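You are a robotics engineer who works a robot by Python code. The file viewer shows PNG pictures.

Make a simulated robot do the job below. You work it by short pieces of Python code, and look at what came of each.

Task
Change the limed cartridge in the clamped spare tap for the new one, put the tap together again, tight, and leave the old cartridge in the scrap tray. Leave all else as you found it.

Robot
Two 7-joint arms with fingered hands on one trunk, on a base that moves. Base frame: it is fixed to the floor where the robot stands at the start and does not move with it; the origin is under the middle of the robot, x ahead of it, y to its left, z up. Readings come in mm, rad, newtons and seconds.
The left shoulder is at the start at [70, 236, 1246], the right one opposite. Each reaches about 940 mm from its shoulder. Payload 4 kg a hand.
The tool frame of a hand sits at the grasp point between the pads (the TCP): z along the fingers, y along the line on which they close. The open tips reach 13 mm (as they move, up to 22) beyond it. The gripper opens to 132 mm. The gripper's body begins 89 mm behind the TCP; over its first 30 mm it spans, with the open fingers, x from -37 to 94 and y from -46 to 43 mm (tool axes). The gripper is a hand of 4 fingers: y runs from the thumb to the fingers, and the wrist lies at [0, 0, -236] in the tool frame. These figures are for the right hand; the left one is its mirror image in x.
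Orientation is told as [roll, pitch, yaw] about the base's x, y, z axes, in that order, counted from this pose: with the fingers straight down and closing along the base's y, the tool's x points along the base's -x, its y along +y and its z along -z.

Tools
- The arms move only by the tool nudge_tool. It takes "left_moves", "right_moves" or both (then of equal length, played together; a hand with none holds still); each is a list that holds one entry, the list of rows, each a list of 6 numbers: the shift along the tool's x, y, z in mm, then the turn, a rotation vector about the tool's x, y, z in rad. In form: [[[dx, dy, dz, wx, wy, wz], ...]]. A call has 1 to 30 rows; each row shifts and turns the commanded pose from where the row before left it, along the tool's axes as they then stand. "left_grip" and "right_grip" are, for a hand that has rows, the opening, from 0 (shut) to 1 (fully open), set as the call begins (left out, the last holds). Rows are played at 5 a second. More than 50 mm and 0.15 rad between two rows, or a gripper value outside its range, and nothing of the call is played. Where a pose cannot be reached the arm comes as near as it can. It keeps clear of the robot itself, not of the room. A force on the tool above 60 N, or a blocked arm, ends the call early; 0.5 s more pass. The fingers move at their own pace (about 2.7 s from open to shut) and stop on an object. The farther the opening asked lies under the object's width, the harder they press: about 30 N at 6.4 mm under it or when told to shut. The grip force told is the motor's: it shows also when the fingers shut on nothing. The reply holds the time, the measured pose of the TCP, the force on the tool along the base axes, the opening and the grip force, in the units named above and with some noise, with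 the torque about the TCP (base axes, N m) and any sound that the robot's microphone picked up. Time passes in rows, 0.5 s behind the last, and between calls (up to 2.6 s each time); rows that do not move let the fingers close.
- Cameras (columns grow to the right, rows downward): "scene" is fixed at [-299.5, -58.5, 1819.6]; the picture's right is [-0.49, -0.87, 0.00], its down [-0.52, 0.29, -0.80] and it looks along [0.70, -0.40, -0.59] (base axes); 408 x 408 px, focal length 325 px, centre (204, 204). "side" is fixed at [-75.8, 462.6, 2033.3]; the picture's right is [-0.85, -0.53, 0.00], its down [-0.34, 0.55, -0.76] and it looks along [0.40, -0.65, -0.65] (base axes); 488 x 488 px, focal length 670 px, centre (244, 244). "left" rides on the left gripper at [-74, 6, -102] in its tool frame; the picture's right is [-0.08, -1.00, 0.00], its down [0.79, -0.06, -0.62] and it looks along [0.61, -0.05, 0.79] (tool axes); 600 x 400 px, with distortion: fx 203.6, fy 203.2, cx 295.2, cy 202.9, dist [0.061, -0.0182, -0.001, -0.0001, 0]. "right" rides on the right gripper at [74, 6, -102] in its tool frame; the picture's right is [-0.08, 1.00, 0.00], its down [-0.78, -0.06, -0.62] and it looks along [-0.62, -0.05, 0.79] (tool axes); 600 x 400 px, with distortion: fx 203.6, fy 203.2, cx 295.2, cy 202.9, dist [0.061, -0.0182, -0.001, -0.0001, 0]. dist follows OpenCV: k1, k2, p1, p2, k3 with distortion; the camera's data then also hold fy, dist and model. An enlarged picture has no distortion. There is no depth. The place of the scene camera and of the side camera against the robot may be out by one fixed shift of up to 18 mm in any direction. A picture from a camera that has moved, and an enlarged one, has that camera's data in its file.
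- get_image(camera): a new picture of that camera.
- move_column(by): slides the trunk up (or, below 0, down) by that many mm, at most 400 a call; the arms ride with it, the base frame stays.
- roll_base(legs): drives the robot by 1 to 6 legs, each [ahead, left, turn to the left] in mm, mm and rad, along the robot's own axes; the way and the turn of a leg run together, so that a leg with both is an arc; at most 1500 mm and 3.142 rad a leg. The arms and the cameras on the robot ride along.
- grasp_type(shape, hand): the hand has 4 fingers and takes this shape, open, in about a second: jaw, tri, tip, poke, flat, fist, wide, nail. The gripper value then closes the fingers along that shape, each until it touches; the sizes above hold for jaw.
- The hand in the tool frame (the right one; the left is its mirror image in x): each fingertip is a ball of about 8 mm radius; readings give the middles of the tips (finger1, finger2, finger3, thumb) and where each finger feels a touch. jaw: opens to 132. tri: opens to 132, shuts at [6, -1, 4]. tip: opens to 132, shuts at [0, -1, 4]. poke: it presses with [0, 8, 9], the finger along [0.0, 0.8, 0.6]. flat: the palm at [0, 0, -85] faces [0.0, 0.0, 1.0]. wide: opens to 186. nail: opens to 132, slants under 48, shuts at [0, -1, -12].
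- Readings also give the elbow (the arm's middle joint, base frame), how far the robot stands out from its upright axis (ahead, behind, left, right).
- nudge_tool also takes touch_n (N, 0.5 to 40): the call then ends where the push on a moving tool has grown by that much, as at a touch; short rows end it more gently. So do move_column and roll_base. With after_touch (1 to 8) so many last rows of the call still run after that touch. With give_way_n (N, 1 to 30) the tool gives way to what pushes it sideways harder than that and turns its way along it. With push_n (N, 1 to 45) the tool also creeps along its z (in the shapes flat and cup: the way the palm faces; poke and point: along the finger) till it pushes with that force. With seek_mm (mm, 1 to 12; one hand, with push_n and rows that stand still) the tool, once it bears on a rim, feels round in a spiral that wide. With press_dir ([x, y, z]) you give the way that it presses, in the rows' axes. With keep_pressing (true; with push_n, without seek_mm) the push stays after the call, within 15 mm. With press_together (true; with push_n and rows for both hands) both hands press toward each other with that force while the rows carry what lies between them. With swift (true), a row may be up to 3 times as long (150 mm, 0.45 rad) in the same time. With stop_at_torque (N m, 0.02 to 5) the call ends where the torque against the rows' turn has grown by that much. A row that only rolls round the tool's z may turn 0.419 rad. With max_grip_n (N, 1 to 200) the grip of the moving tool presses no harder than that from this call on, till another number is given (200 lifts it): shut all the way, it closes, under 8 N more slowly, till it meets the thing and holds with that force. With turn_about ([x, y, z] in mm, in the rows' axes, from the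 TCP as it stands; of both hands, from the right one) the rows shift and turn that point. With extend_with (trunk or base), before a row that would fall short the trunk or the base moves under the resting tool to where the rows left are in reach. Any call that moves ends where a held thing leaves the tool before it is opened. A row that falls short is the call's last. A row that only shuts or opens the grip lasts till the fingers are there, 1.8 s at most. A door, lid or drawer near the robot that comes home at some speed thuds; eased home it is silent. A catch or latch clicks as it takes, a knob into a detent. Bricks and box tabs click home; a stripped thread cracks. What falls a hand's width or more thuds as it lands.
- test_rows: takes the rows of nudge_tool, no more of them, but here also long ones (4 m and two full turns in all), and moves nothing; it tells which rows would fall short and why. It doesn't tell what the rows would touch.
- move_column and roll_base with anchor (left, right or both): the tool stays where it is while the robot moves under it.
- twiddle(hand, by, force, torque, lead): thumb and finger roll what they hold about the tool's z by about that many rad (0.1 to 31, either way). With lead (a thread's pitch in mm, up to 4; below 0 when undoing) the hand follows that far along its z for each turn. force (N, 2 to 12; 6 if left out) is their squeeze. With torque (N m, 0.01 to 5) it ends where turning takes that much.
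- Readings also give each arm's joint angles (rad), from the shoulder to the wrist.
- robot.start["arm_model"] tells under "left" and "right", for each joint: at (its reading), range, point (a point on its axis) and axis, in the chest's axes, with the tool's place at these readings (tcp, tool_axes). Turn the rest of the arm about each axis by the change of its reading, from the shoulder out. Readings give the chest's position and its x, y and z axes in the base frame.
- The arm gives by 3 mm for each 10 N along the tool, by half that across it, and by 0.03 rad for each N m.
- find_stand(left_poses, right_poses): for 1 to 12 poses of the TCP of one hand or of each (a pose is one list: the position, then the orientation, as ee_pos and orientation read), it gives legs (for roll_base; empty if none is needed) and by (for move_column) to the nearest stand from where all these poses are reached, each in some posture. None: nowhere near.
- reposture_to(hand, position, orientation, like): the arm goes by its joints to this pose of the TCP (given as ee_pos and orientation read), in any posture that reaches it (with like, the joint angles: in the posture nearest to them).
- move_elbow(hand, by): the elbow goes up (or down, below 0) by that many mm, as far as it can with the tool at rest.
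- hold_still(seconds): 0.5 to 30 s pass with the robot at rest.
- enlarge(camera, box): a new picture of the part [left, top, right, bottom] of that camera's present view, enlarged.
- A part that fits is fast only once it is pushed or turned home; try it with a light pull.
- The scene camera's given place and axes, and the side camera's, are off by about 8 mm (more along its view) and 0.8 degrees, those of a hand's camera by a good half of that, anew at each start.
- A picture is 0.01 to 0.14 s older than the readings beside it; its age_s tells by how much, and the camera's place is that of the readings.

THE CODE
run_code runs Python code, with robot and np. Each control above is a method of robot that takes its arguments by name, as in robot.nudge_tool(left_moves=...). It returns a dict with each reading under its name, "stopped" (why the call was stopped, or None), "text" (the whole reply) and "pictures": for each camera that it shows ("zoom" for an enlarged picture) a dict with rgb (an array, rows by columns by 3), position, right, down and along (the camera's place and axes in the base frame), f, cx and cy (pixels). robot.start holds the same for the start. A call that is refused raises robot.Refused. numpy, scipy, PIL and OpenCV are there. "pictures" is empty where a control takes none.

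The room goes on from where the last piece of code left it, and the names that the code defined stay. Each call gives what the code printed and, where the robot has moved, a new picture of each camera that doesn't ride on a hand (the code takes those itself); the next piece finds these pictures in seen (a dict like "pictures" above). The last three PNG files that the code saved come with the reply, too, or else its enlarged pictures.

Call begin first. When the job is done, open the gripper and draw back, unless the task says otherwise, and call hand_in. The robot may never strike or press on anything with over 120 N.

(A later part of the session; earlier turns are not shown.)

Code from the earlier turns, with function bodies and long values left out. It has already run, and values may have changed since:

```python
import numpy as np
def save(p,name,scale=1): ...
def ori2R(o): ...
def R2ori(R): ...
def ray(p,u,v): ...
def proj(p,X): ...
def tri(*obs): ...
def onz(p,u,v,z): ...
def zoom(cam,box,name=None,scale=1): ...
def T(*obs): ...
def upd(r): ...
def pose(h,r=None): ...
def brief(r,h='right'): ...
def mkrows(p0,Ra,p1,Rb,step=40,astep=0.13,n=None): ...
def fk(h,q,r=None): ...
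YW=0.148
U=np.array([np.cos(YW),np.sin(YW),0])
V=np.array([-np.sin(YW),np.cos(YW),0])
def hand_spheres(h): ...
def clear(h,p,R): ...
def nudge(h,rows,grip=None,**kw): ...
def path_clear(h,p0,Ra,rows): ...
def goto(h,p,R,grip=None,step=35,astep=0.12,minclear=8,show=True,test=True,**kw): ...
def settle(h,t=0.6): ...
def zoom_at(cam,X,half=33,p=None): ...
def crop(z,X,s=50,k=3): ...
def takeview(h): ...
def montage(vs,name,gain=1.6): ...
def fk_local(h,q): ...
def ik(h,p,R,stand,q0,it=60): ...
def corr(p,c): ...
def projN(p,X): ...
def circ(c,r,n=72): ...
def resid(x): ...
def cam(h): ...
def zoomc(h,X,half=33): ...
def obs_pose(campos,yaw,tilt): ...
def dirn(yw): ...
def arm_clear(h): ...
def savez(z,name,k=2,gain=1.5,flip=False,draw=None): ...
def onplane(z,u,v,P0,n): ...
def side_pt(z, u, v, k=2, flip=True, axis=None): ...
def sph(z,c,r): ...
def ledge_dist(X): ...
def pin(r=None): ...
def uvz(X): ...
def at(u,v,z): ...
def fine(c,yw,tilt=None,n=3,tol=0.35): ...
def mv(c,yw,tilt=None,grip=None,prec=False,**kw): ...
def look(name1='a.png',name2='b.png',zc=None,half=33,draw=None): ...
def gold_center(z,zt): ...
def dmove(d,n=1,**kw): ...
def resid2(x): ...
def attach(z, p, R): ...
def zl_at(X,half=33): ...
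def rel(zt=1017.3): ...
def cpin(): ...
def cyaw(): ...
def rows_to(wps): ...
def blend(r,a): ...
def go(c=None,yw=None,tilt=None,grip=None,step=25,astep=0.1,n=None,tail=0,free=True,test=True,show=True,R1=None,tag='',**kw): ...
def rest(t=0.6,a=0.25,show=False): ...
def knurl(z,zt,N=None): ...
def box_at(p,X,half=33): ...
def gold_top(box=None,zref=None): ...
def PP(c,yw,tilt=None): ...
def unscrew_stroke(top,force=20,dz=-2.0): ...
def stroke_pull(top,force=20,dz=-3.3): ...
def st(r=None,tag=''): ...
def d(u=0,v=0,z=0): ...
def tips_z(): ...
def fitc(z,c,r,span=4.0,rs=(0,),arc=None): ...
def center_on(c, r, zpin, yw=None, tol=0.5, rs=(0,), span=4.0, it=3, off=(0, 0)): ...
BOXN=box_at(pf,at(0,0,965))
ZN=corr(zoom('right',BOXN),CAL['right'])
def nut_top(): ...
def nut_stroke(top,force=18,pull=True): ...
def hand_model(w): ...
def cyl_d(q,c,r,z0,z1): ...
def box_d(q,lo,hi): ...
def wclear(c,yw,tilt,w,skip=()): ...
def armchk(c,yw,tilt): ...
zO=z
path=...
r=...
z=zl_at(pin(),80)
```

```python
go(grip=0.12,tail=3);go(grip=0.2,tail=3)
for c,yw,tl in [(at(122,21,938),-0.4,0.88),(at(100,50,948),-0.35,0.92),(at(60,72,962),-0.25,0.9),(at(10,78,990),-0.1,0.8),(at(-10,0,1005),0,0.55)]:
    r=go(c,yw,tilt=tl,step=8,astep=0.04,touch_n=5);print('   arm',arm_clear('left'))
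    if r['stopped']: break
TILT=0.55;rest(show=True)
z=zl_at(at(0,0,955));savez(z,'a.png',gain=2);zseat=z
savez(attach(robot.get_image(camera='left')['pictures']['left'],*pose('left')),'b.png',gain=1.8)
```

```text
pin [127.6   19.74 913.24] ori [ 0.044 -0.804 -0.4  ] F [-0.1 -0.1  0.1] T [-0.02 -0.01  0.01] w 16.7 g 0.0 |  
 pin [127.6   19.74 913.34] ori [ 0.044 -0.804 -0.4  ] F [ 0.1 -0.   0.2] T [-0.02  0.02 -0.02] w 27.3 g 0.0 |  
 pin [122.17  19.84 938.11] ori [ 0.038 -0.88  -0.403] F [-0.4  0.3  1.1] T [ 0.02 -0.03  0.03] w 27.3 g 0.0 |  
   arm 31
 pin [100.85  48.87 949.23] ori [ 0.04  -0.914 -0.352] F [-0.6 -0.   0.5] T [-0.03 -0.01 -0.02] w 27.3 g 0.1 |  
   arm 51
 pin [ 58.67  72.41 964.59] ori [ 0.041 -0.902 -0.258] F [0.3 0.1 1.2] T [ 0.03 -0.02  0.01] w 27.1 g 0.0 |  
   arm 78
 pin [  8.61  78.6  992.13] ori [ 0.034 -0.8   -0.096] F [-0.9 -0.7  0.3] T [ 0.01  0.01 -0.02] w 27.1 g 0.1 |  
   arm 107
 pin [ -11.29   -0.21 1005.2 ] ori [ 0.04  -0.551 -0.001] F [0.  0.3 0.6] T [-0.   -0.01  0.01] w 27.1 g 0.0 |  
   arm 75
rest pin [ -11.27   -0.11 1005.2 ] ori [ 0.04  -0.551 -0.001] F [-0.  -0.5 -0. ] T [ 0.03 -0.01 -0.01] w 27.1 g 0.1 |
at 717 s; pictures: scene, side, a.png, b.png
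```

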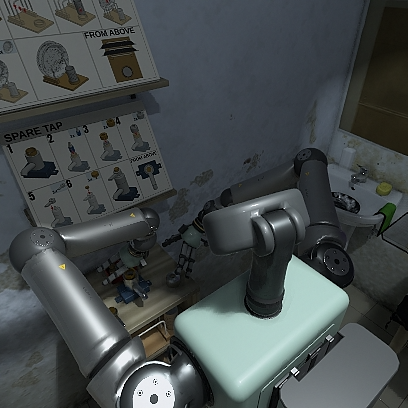

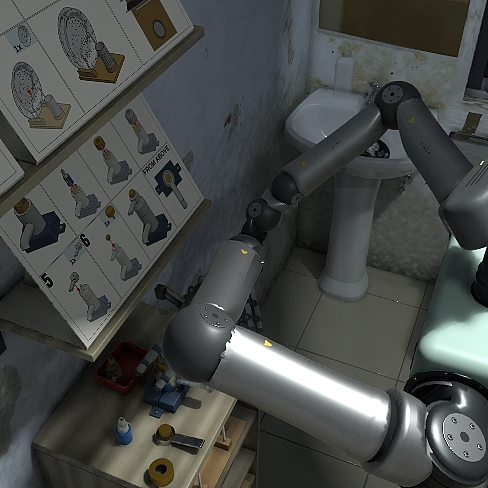

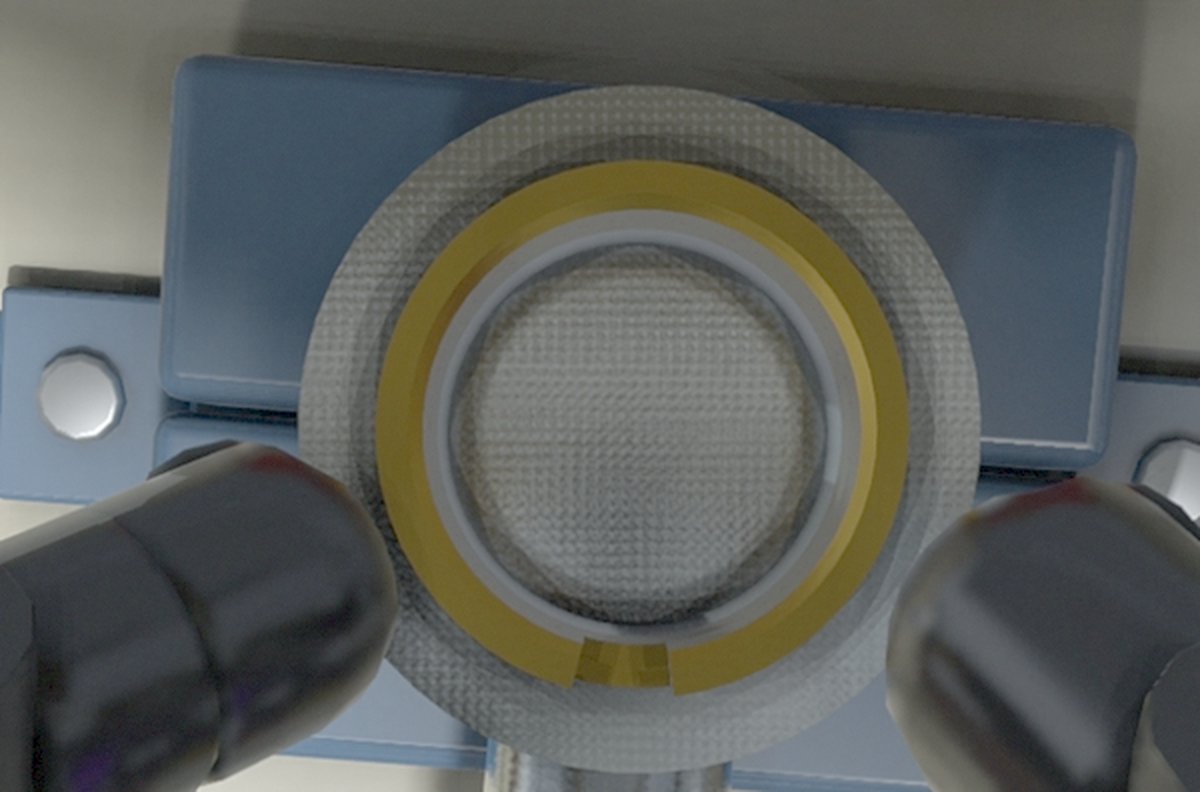

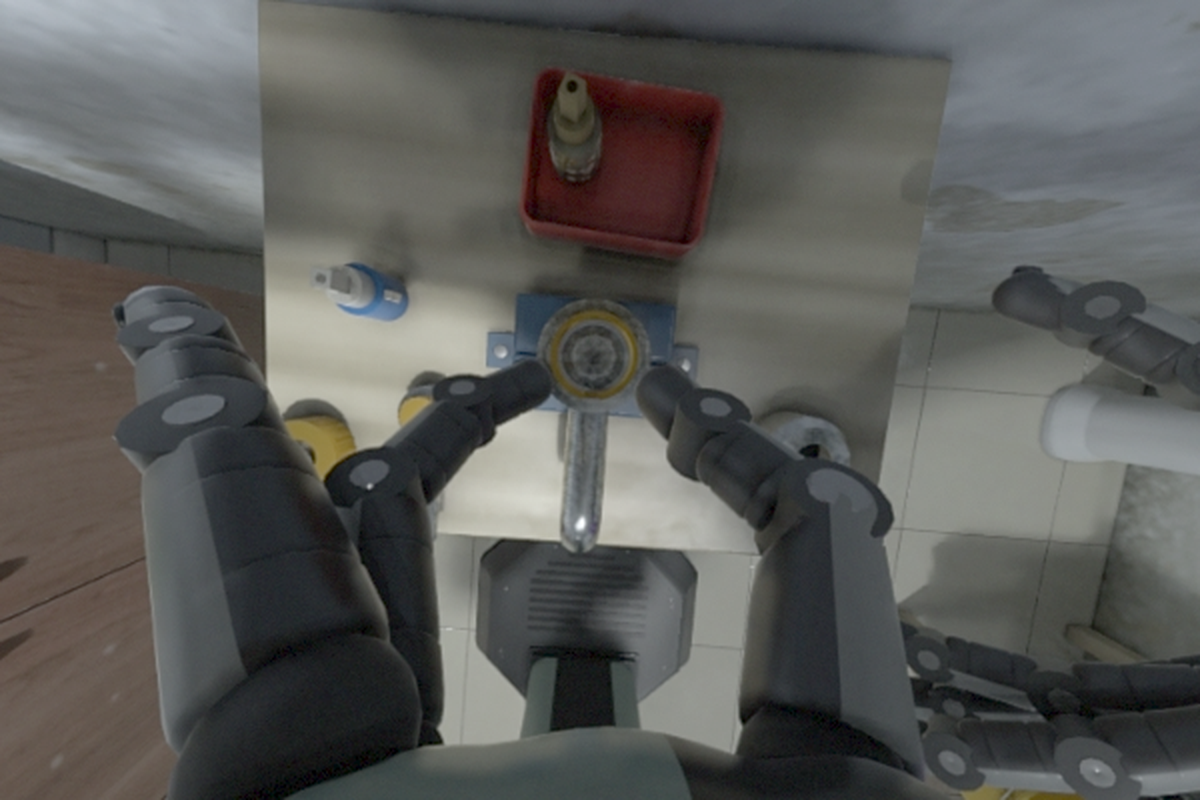

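```python
c,r_,s=fitc(zseat,at(0,0,958),18.85);print('collar',uvz(c),s);SEAT=c
n1,n2=onz(zseat,571/2,686/2,958),onz(zseat,675/2,695/2,958);m=(n1+n2)/2-c
print('notch',uvz(n1),uvz(n2),'angle',np.degrees(np.arctan2(m@V,m@U)))
go(at(16,140,1005),0,step=25,show=False);go(at(16,140,945),0,step=15,show=False);rest(show=True)
z=zl_at(at(27,140,895));savez(z,'a.png',gain=1.5);znew=z
for yw in (0,0.3,0.6,0.8): print(yw,wclear(at(27,140,893),yw,0.55,36,skip=('new',)),armchk(at(27,140,893),yw,0.55))
for yw in (-0.6,-0.8,-0.9): print(yw,[ (wclear(at(0,0,zz),yw,0.55,20,skip=('new',)),armchk(at(0,0,zz),yw,0.55)) for zz in (976,1010)])
```

```text
collar [ -0.72   0.61 958.  ] 0.079
notch [-19.42   4.16 958.  ] [-19.47  -3.36 958.  ] angle -179.34877080644256
rest pin [ 14.92 140.97 944.2 ] ori [ 0.04  -0.551 -0.001] F [-0.2 -0.2  0.1] T [ 0.01 -0.01 -0.03] w 27.1 g 0.0 |  
0 {'tap': 44, 'bench': 27, 'lever': 40} (np.float64(0.4), 44)
0.3 {'tap': 38, 'bench': 27, 'nut': 32} (np.float64(0.3), 37)
0.6 {'tap': 29, 'bench': 27, 'lever': 43, 'nut': 14} (np.float64(0.24), 26)
0.8 {'tap': 29, 'spout': 41, 'bench': 27, 'lever': 34, 'nut': 7} (np.float64(0.21), 16)
-0.6 [({'tap': 8, 'spout': 36}, (np.float64(0.53), 46)), ({'tap': 40, 'ledge': 38}, (np.float64(0.51), 43))]
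-0.8 [({'tap': 8, 'spout': 35, 'ledge': 35}, (np.float64(0.34), 32)), ({'tap': 40, 'ledge': 27}, (np.float64(0.38), 29))]
-0.9 [({'tap': 8, 'spout': 35, 'ledge': 27}, (np.float64(0.23), 24)), ({'tap': 40, 'ledge': 21}, (np.float64(0.26), 20))]
at 721 s; pictures: scene, side, a.png
```

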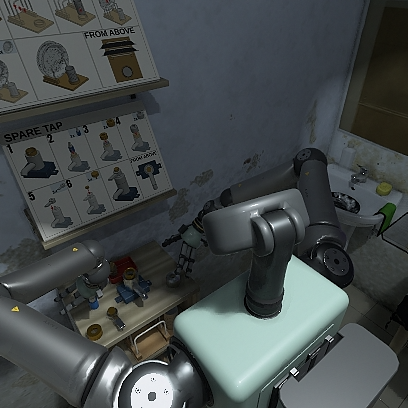

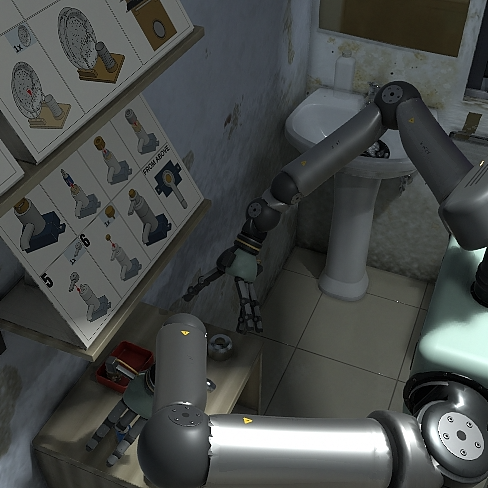

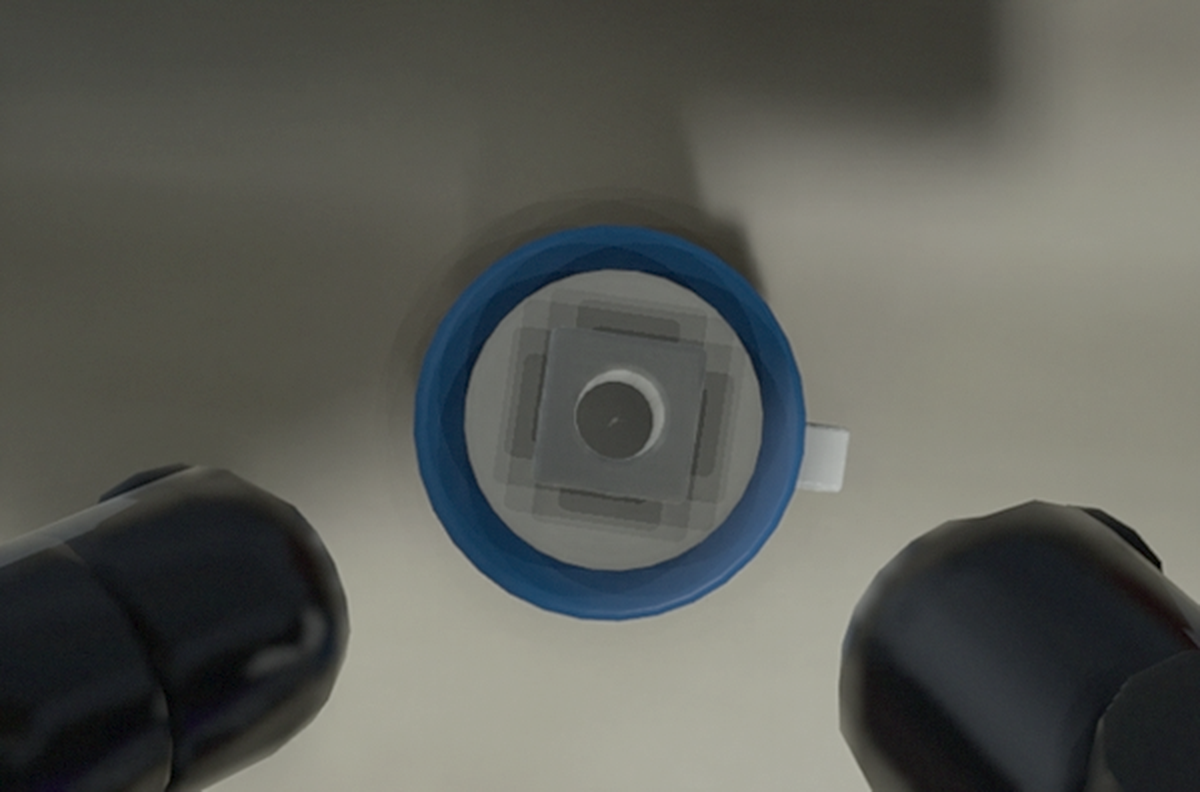

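```python
NEW,r_,s=fitc(znew,at(27,140,883.3),14.9,5,rs=(-0.3,0,0.3));print('new',uvz(NEW),r_,s)
def lug_angle(z,c,uv,zt):
    m=onz(z,uv[0]/2,uv[1]/2,zt)-c;return np.degrees(np.arctan2(m@V,m@U)),np.hypot(m[0],m[1])
print(lug_angle(znew,NEW,(845,460),881))
nu,nv,_=uvz(NEW)
for yw in (0.45,-0.55): print(wclear(at(nu,nv,893.5),yw,0.55,36,skip=('new',)),armchk(at(nu,nv,893.5),yw,0.55))
go(at(nu,nv,930),0.45,grip=0.27,step=10,show=False);rest()
go(at(nu,nv,894),0.45,step=6,show=False,touch_n=4);rest(show=True)
z,cc=center_on(at(nu,nv,897.3),10.4,894,span=3.5)
savez(z,'a.png',gain=1.5,draw=[(circ(cc,10.4),(255,0,0)),([pin()],(0,255,0))])
r=go(grip=0.0,tail=5,max_grip_n=15)
r=go(d(0,0,6),n=3,tail=2)
z=zl_at(pin());savez(z,'b.png',gain=1.5)
z=zoom_at('side',at(nu,nv,890),30);savez(z,'c.png',gain=1.3)
```

```text
new [ 27.8  140.59 883.3 ] 14.9 0.08
(np.float64(-93.65192872268968), np.float64(18.532407286683817))
{'tap': 33, 'bench': 28, 'nut': 24} (np.float64(0.27), 31)
{'bench': 28, 'lever': 28} (np.float64(0.21), 46)
rest pin [ 28.61 138.42 895.7 ] ori [ 0.042 -0.55   0.449] F [-0.4  0.3  0. ] T [ 0.01 -0.01  0.03] w 36.8 g 0.0 |  
   centre off [0.23 2.32] r 10.4 score 0.08 pin [ 28.62 138.52 895.8 ]
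   centre off [ 0.14 -0.3 ] r 10.4 score 0.08 pin [ 26.7  139.92 893.5 ]
 pin [ 26.8 139.9 893. ] ori [ 0.042 -0.55   0.451] F [-0.1  0.   0.3] T [ 0.01 -0.    0.03] w 18.2 g 14.2 |  {'left_touch': [None, [1.1, 10.5, 8.4], None, [-1.5, -10.9, 4.3]]}
 pin [ 26.66 140.33 900.9 ] ori [ 0.042 -0.55   0.451] F [ 0.1 -0.  -1. ] T [ 0.03  0.02 -0.01] w 18.3 g 15.1 |  {'left_touch': [None, [1.8, 9.8, 7.1], None, [-1.2, -10.7, 4.0]]}
at 731 s; pictures: scene, side, a.png, b.png, c.png
```

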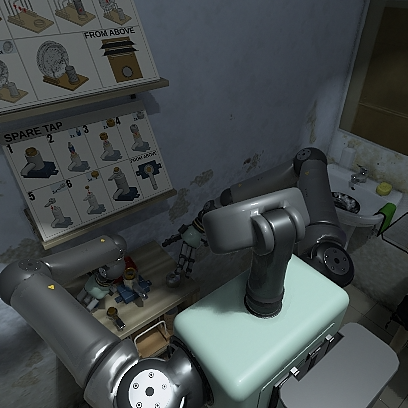

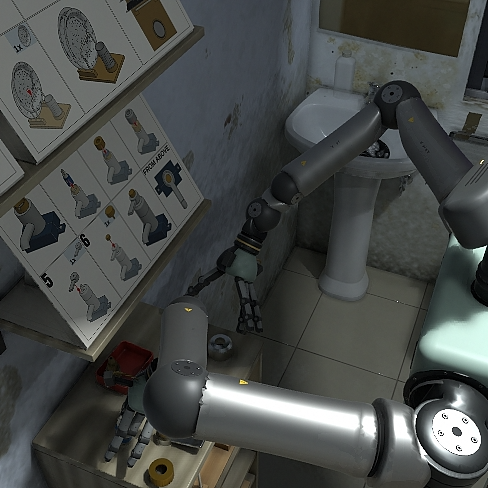

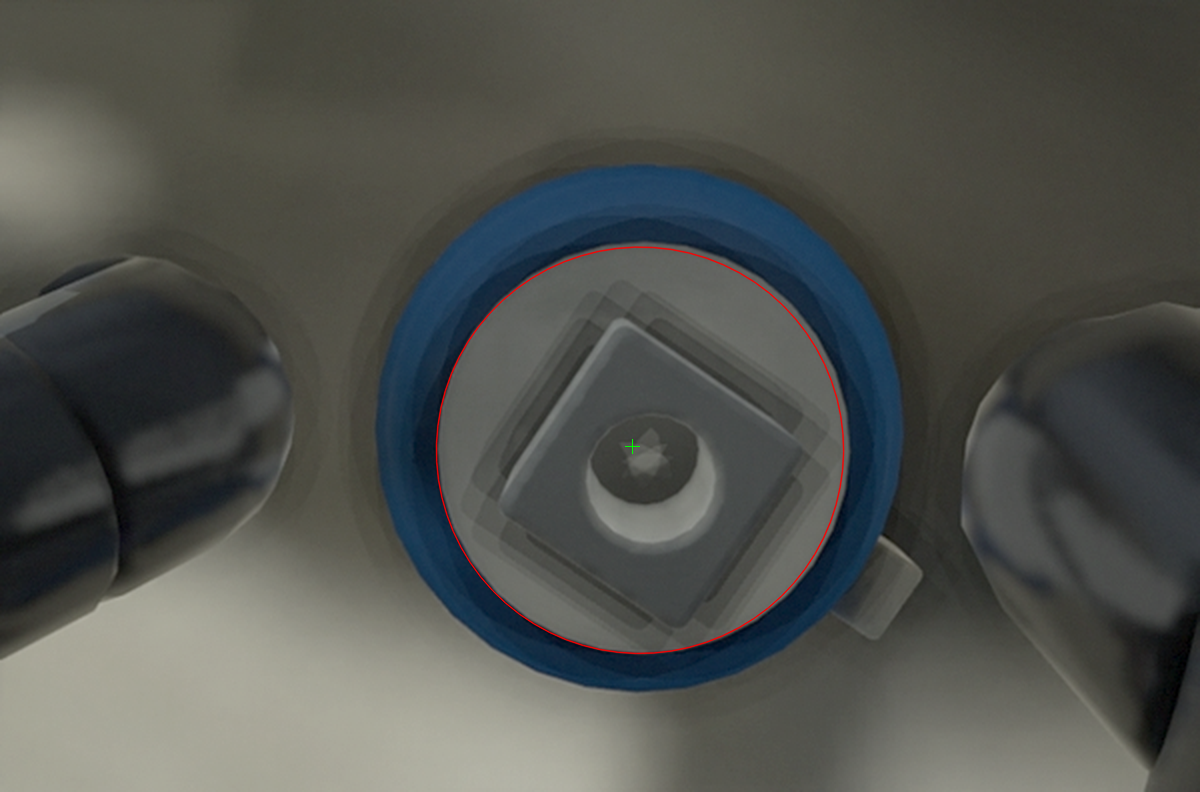

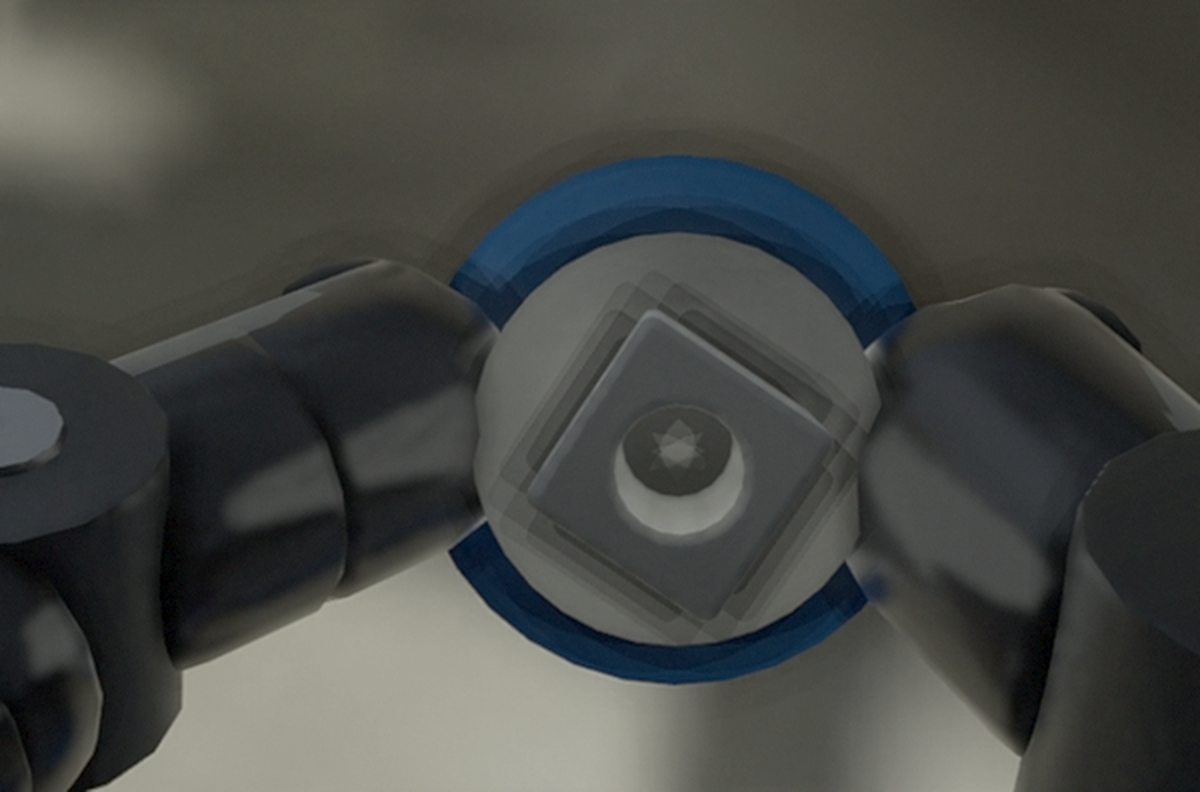

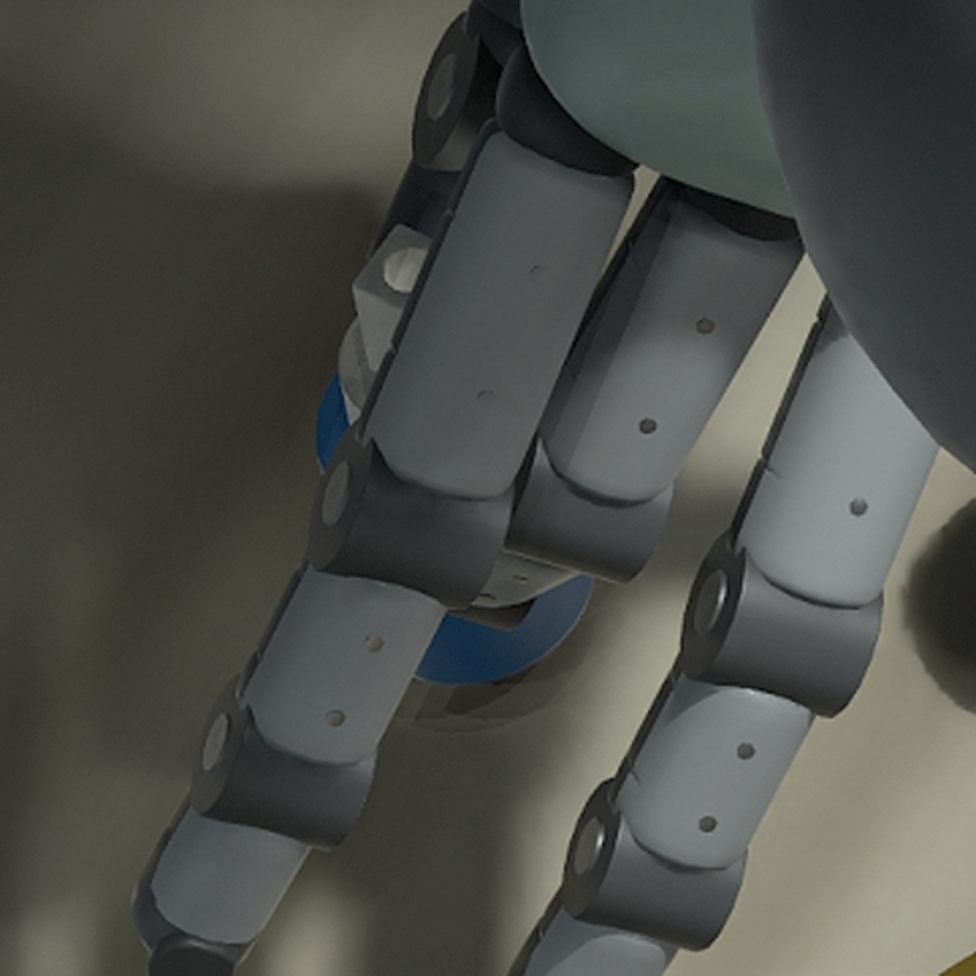

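```python
go(None,-0.55,astep=0.08)
r=go(d(0,0,-10),n=10,touch_n=2.5);rest(0.6,0.5,show=True)
go(grip=0.2,tail=3,show=False);go(grip=0.28,tail=3)
go(d(0,0,35),step=8,show=False)
go(at(nu-11,nv,940),0.0,show=False);rest(show=True)
z=zl_at(at(nu,nv,895));savez(z,'a.png',gain=1.5);znew=z
NEW,r_,s=fitc(znew,at(nu,nv,883.3),14.9,5);print('new',uvz(NEW),r_,s)
```

```text
pin [ 28.2  142.49 901.39] ori [ 0.039 -0.546 -0.549] F [-0.2 -0.5 -0.1] T [0.03 0.02 0.03] w 18.3 g 14.6 |  {'left_touch': [None, [0.6, 11.0, 7.2], None, [-0.5, -11.1, 4.3]]}
 pin [ 29.22 143.25 893.79] ori [ 0.039 -0.546 -0.549] F [ 0.4 -0.7  0.5] T [ 0.01 -0.01  0.01] w 18.2 g 15.2 | stopped in row 8 (left hand): the force on the tool changed by as much as was asked; the c {'left_touch': [None, [0.9, 11.4, 7.0], None, [-0.2, -10.4, 3.0]]}
rest pin [ 29.22 143.25 893.79] ori [ 0.039 -0.546 -0.549] F [-0.1  0.   0.3] T [ 0.02 -0.02  0.02] w 18.2 g 15.0 |  {'left_touch': [None, [1.4, 11.3, 7.9], None, [-1.4, -10.7, 4.2]]}
 pin [ 29.22 143.25 893.69] ori [ 0.039 -0.546 -0.549] F [-0.3  0.1 -0. ] T [ 0.    0.02 -0.02] w 38.0 g 0.0 |  
rest pin [ 16.01 139.46 942.4 ] ori [ 0.036 -0.55  -0.004] F [ 0.1  0.4 -0.2] T [0.02 0.01 0.  ] w 38.1 g 0.1 |  
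new [ 29.45 141.46 883.3 ] 14.9 0.08
at 744 s; pictures: scene, side, a.png
```

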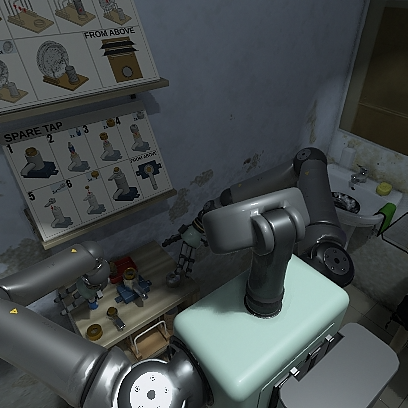

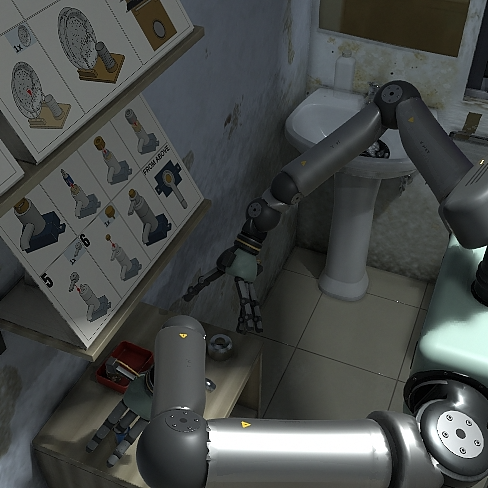

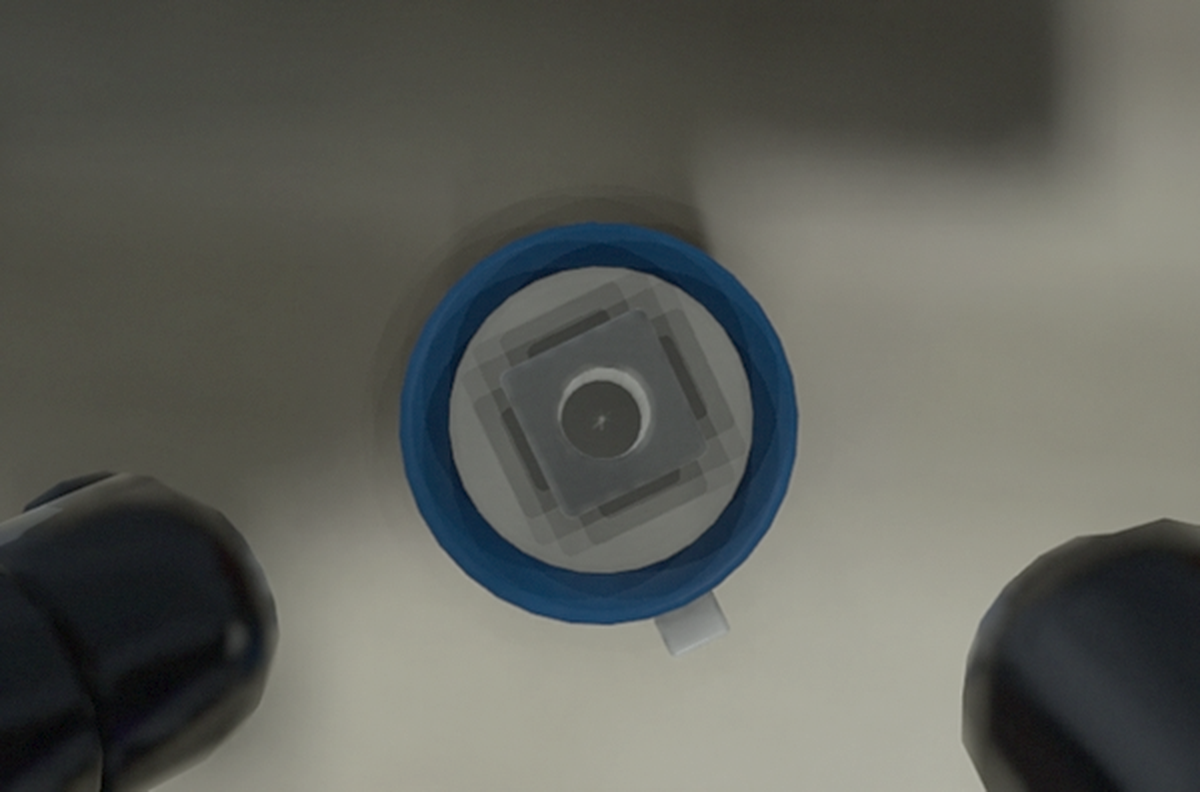

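```python
a,_=lug_angle(znew,NEW,(702,643),881);ywp=np.radians(a+180);print(a,ywp)
nu,nv,_=uvz(NEW);ROLL=0.075
go(at(nu,nv,925),ywp,step=10,show=False);rest()
go(at(nu,nv,894.5),ywp,step=6,show=False,touch_n=4);rest(show=True)
z,cc=center_on(at(nu,nv,897.3),10.4,894,span=3.5)
zb=z;savez(z,'a.png',gain=1.5,draw=[(circ(cc,10.4),(255,0,0)),([pin()],(0,255,0))])
r=go(grip=0.0,tail=5,max_grip_n=18)
r=go(d(0,0,10),n=3,tail=2)
go(at(nu-10,nv,1012),ywp,step=20,show=False)
go(at(0,0,1012),0.0,step=20,show=False);rest();rest(show=True)
z=zl_at(pin());savez(z,'b.png',gain=1.5);zh=z
z=zoom('right',BOXN);savez(z,'c.png',flip=True,gain=1.5)
```

```text
-150.0787351851418 0.5222245873804072
rest pin [ 27.59 141.14 895.31] ori [ 0.07  -0.551  0.527] F [ 0.2 -0.3 -0.2] T [ 0.02 -0.03  0.  ] w 38.1 g 0.1 |  
   centre off [1.15 0.32] r 10.4 score 0.08 pin [ 27.59 141.14 895.31]
   centre off [-0.36  0.45] r 10.4 score 0.08 pin [ 29.63 141.14 894.51]
   centre off [-0.37  0.34] r 10.4 score 0.08 pin [ 29.64 141.25 894.51]
 pin [ 29.74 141.24 894.31] ori [ 0.071 -0.554  0.525] F [ 0.   0.1 -0.1] T [-0.03 -0.01 -0.01] w 18.6 g 18.4 |  {'left_touch': [None, [1.1, 11.5, 7.1], None, [-0.1, -10.8, 2.6]]}
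 pin [ 26.91 141.96 904.11] ori [ 0.071 -0.554  0.525] F [ 0.5 -0.2 -0.4] T [-0.04 -0.02  0.  ] w 18.6 g 17.9 |  {'left_touch': [None, [1.0, 11.5, 7.1], None, [0.0, -10.8, 3.1]]}
rest pin [  -1.64   -0.48 1011.01] ori [ 0.075 -0.554 -0.002] F [-0.  -0.2 -0.4] T [-0.01  0.02  0.  ] w 18.4 g 17.9 |  {'left_touch': [None, [1.0, 11.3, 6.6], None, [-0.8, -11.5, 2.5]]}
at 759 s; pictures: scene, side, a.png, b.png, c.png
```

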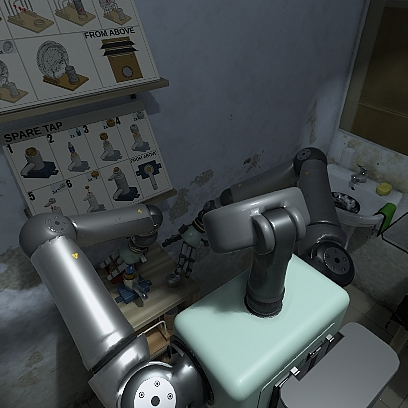

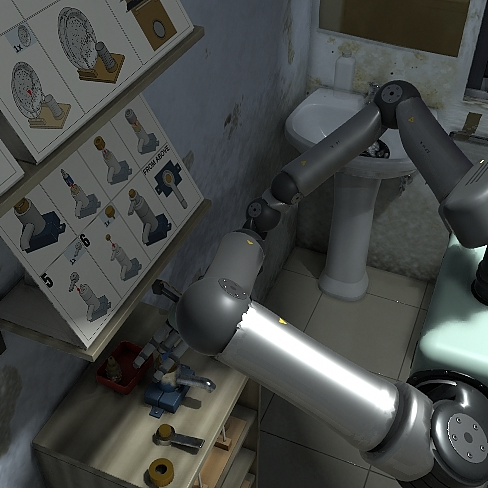

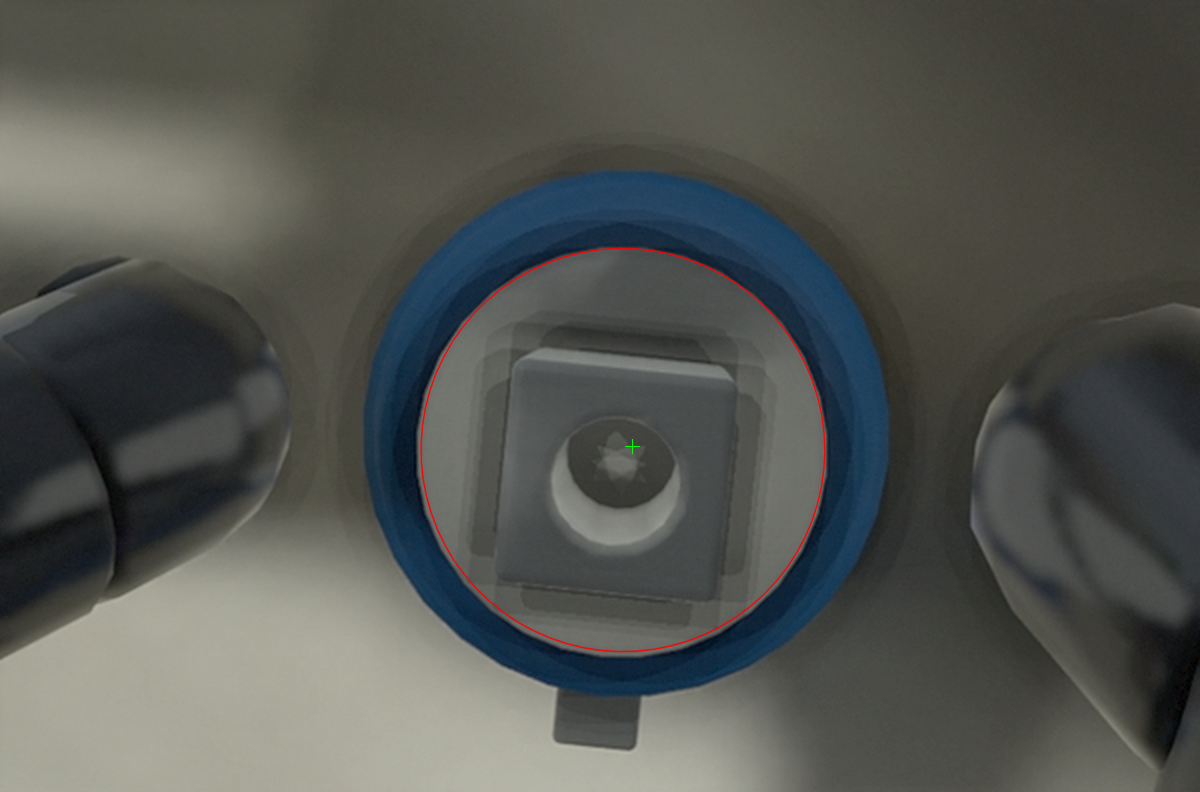

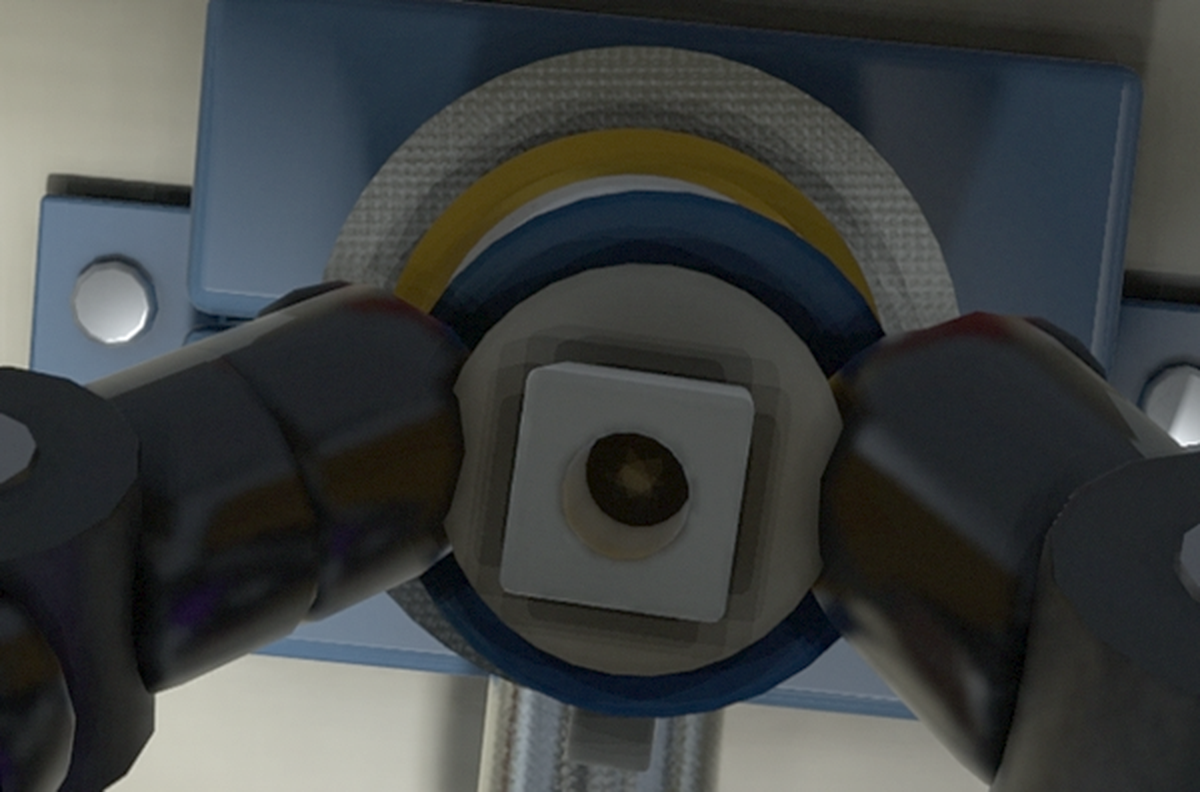

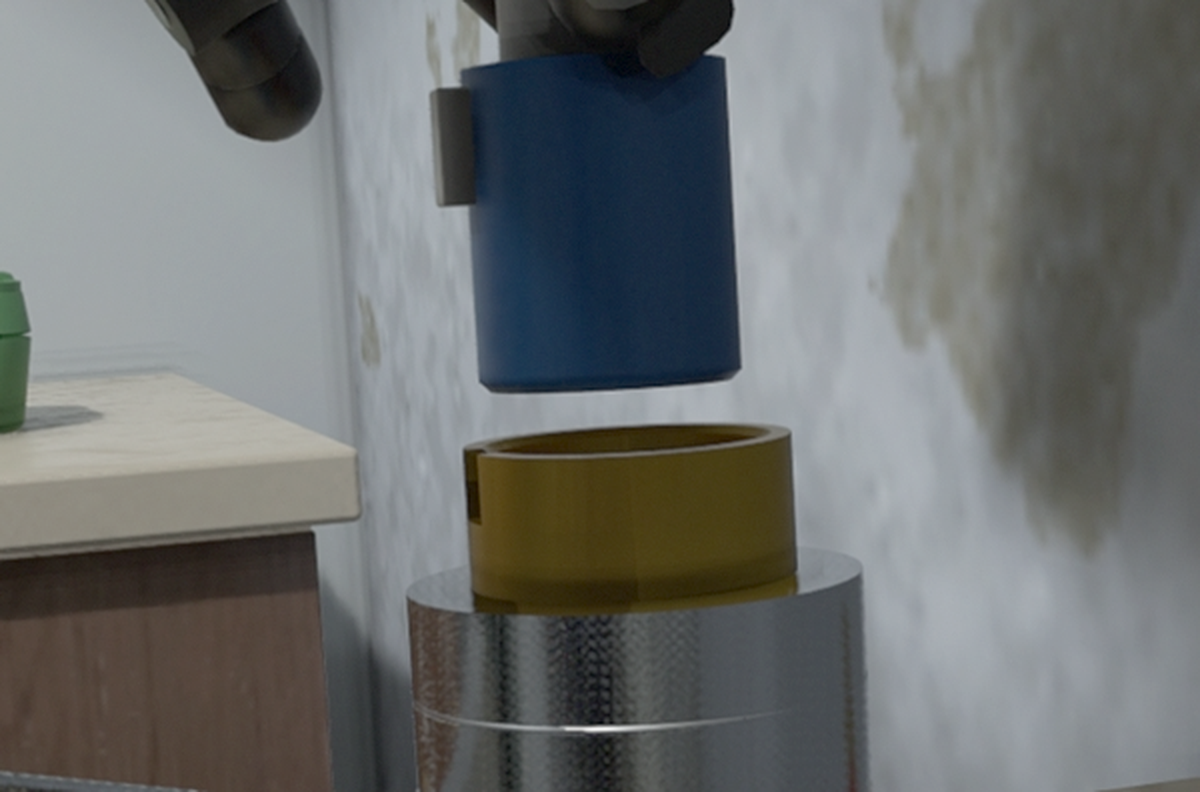

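```python
def arc(a0,a1,n=80): return np.linspace(a0,a1,n)
def sp(u,v): return side_pt(ZN,u,v)
print('side: top',(sp(461,70)+sp(725,57))/2,'bottom',(sp(478,380)+sp(741,370))/2,'collar',(sp(463,448)+sp(791,432))/2, 'widths',sp(725,57)-sp(461,70),sp(741,370)-sp(478,380))
pz=pin()[2]
def held_axis(z,ztop_off,parts):
    out=[]
    for dz,r in parts:
        c,_,s=fitc(z,pin()+[0,0,dz],r,2.7);out.append(c);print('  circle',dz,r,np.round(uvz(c)-uvz(pin()),2),s)
    return out
cs=held_axis(zh,0,[(21,3.0),(2.8,10.5),(-11.2,14.9)])
cc,_,s=fitc(zh,at(0,0,958),18.85,3,arc=arc(YW-1.0,YW+1.0));print('collar',np.round(uvz(cc)-uvz(pin()),2),s)
c2,_,s=fitc(zh,at(0,0,941.6),26.6,3,arc=arc(YW-1.2,YW+1.2));print('body',np.round(uvz(c2)-uvz(pin()),2),s)
print('stem top corners',[np.round(uvz(onz(zh,a/2,b/2,pz+21))-uvz(pin()),2)[:2] for a,b in [(526,374),(754,402),(725,622),(500,591)]])
print('lug',lug_angle(zh,cs[2],(607,767),pz-13.5))
savez(zh,'a.png',gain=2,draw=[(circ(cs[0],3),(255,0,0)),(circ(cs[1],10.5),(255,0,0)),(circ(cs[2],14.9),(255,0,0)),(circ(cc,18.85),(0,255,0)),(circ(c2,26.6),(0,255,0))])
```

```text
side: top [  -2.   1001.75] bottom [ -2.1  966.05] collar [ -0.55 958.45] widths [30.2 -0.1] [30.4 -0.5]
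  circle 21 3.0 [-0.34 -0.25 21.  ] 0.076
  circle 2.8 10.5 [-0.45 -0.33  2.8 ] 0.071
  circle -11.2 14.9 [ -0.74  -0.9  -11.2 ] 0.059
collar [  1.48   1.41 -53.01] 0.08
body [  1.16   1.36 -69.41] 0.08
stem top corners [array([4.63, 4.71]), array([ 4.39, -5.36]), array([-5.42, -5.09]), array([-5.04,  4.97])]
lug (np.float64(177.5273937531738), np.float64(18.5413838812661))
at 759 s; pictures: a.png
```

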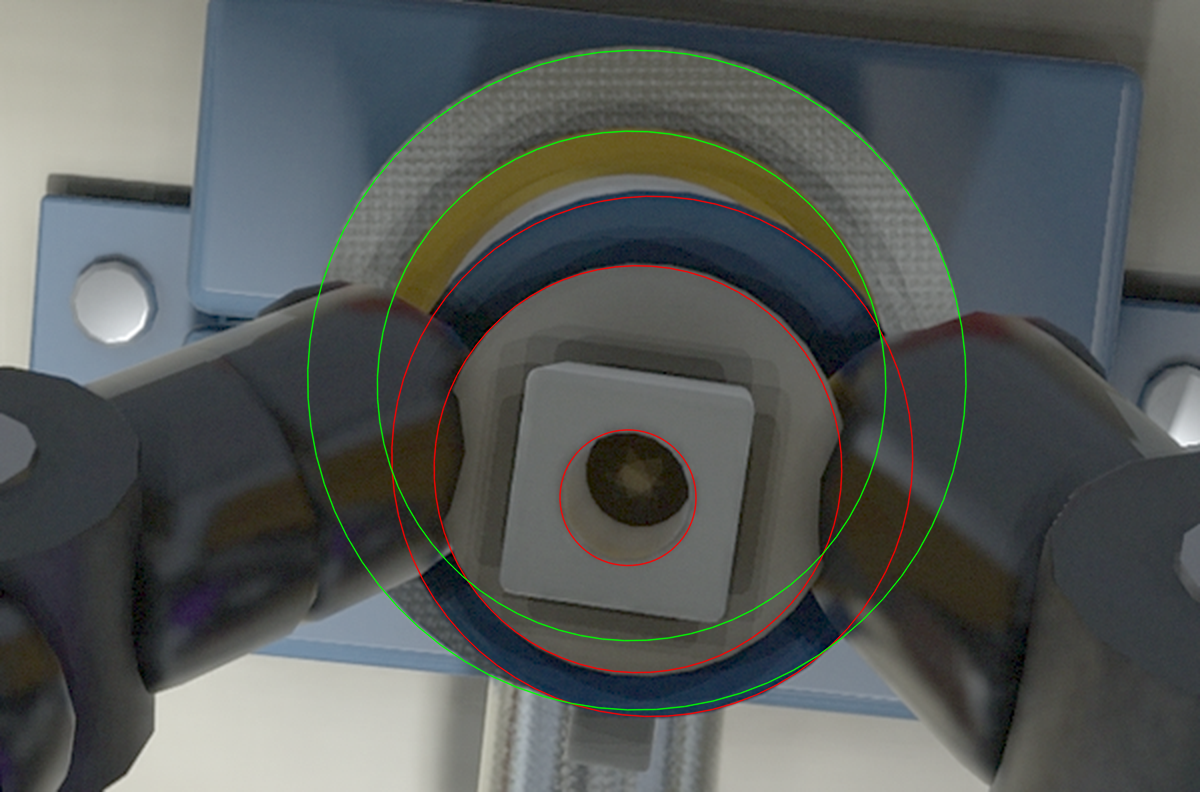

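```python
go(d(1.8,1.7,-3),0.033,tail=1);rest(0.6,0)
def seat_off(z): 
    cc,_,s=fitc(z,at(0,0,958),18.85,3,arc=arc(YW-1.0,YW+1.0));c1,_,s1=fitc(z,pin()+[0,0,2.8],10.5,2.7);return (uvz(cc)-uvz(c1))[:2]
for i in range(2):
    e=seat_off(zl_at(pin()));print('off',e)
    if np.hypot(*e)<0.6: break
    go(d(0.8*e[0],0.8*e[1],0),tail=1,show=False);rest(0.6,0)
r=go(d(0,0,-17),n=17,touch_n=4,tail=2)
z=zl_at(pin());savez(z,'a.png',gain=2);zh=z
z=zoom('right',BOXN);savez(z,'b.png',flip=True,gain=1.6)
```

```text
pin [   1.13    2.03 1008.81] ori [ 0.076 -0.552  0.034] F [-0.1  0.3 -0.8] T [0.01 0.04 0.02] w 18.4 g 18.1 |  {'left_touch': [None, [1.1, 11.3, 5.9], None, [0.2, -11.1, 2.6]]}
off [-2.31  0.26]
off [-2.34 -0.03]
 pin [  -3.      2.14 1004.51] ori [ 0.076 -0.552  0.034] F [-0.4 -0.4  0.3] T [ 0.02 -0.    0.02] w 18.3 g 17.7 | stopped in row 7 (left hand): the force on the tool changed by as much as was asked; the c {'left_touch': [None, [0.3, 11.0, 6.8], None, [0.1, -11.0, 2.5]]}
at 765 s; pictures: scene, side, a.png, b.png
```

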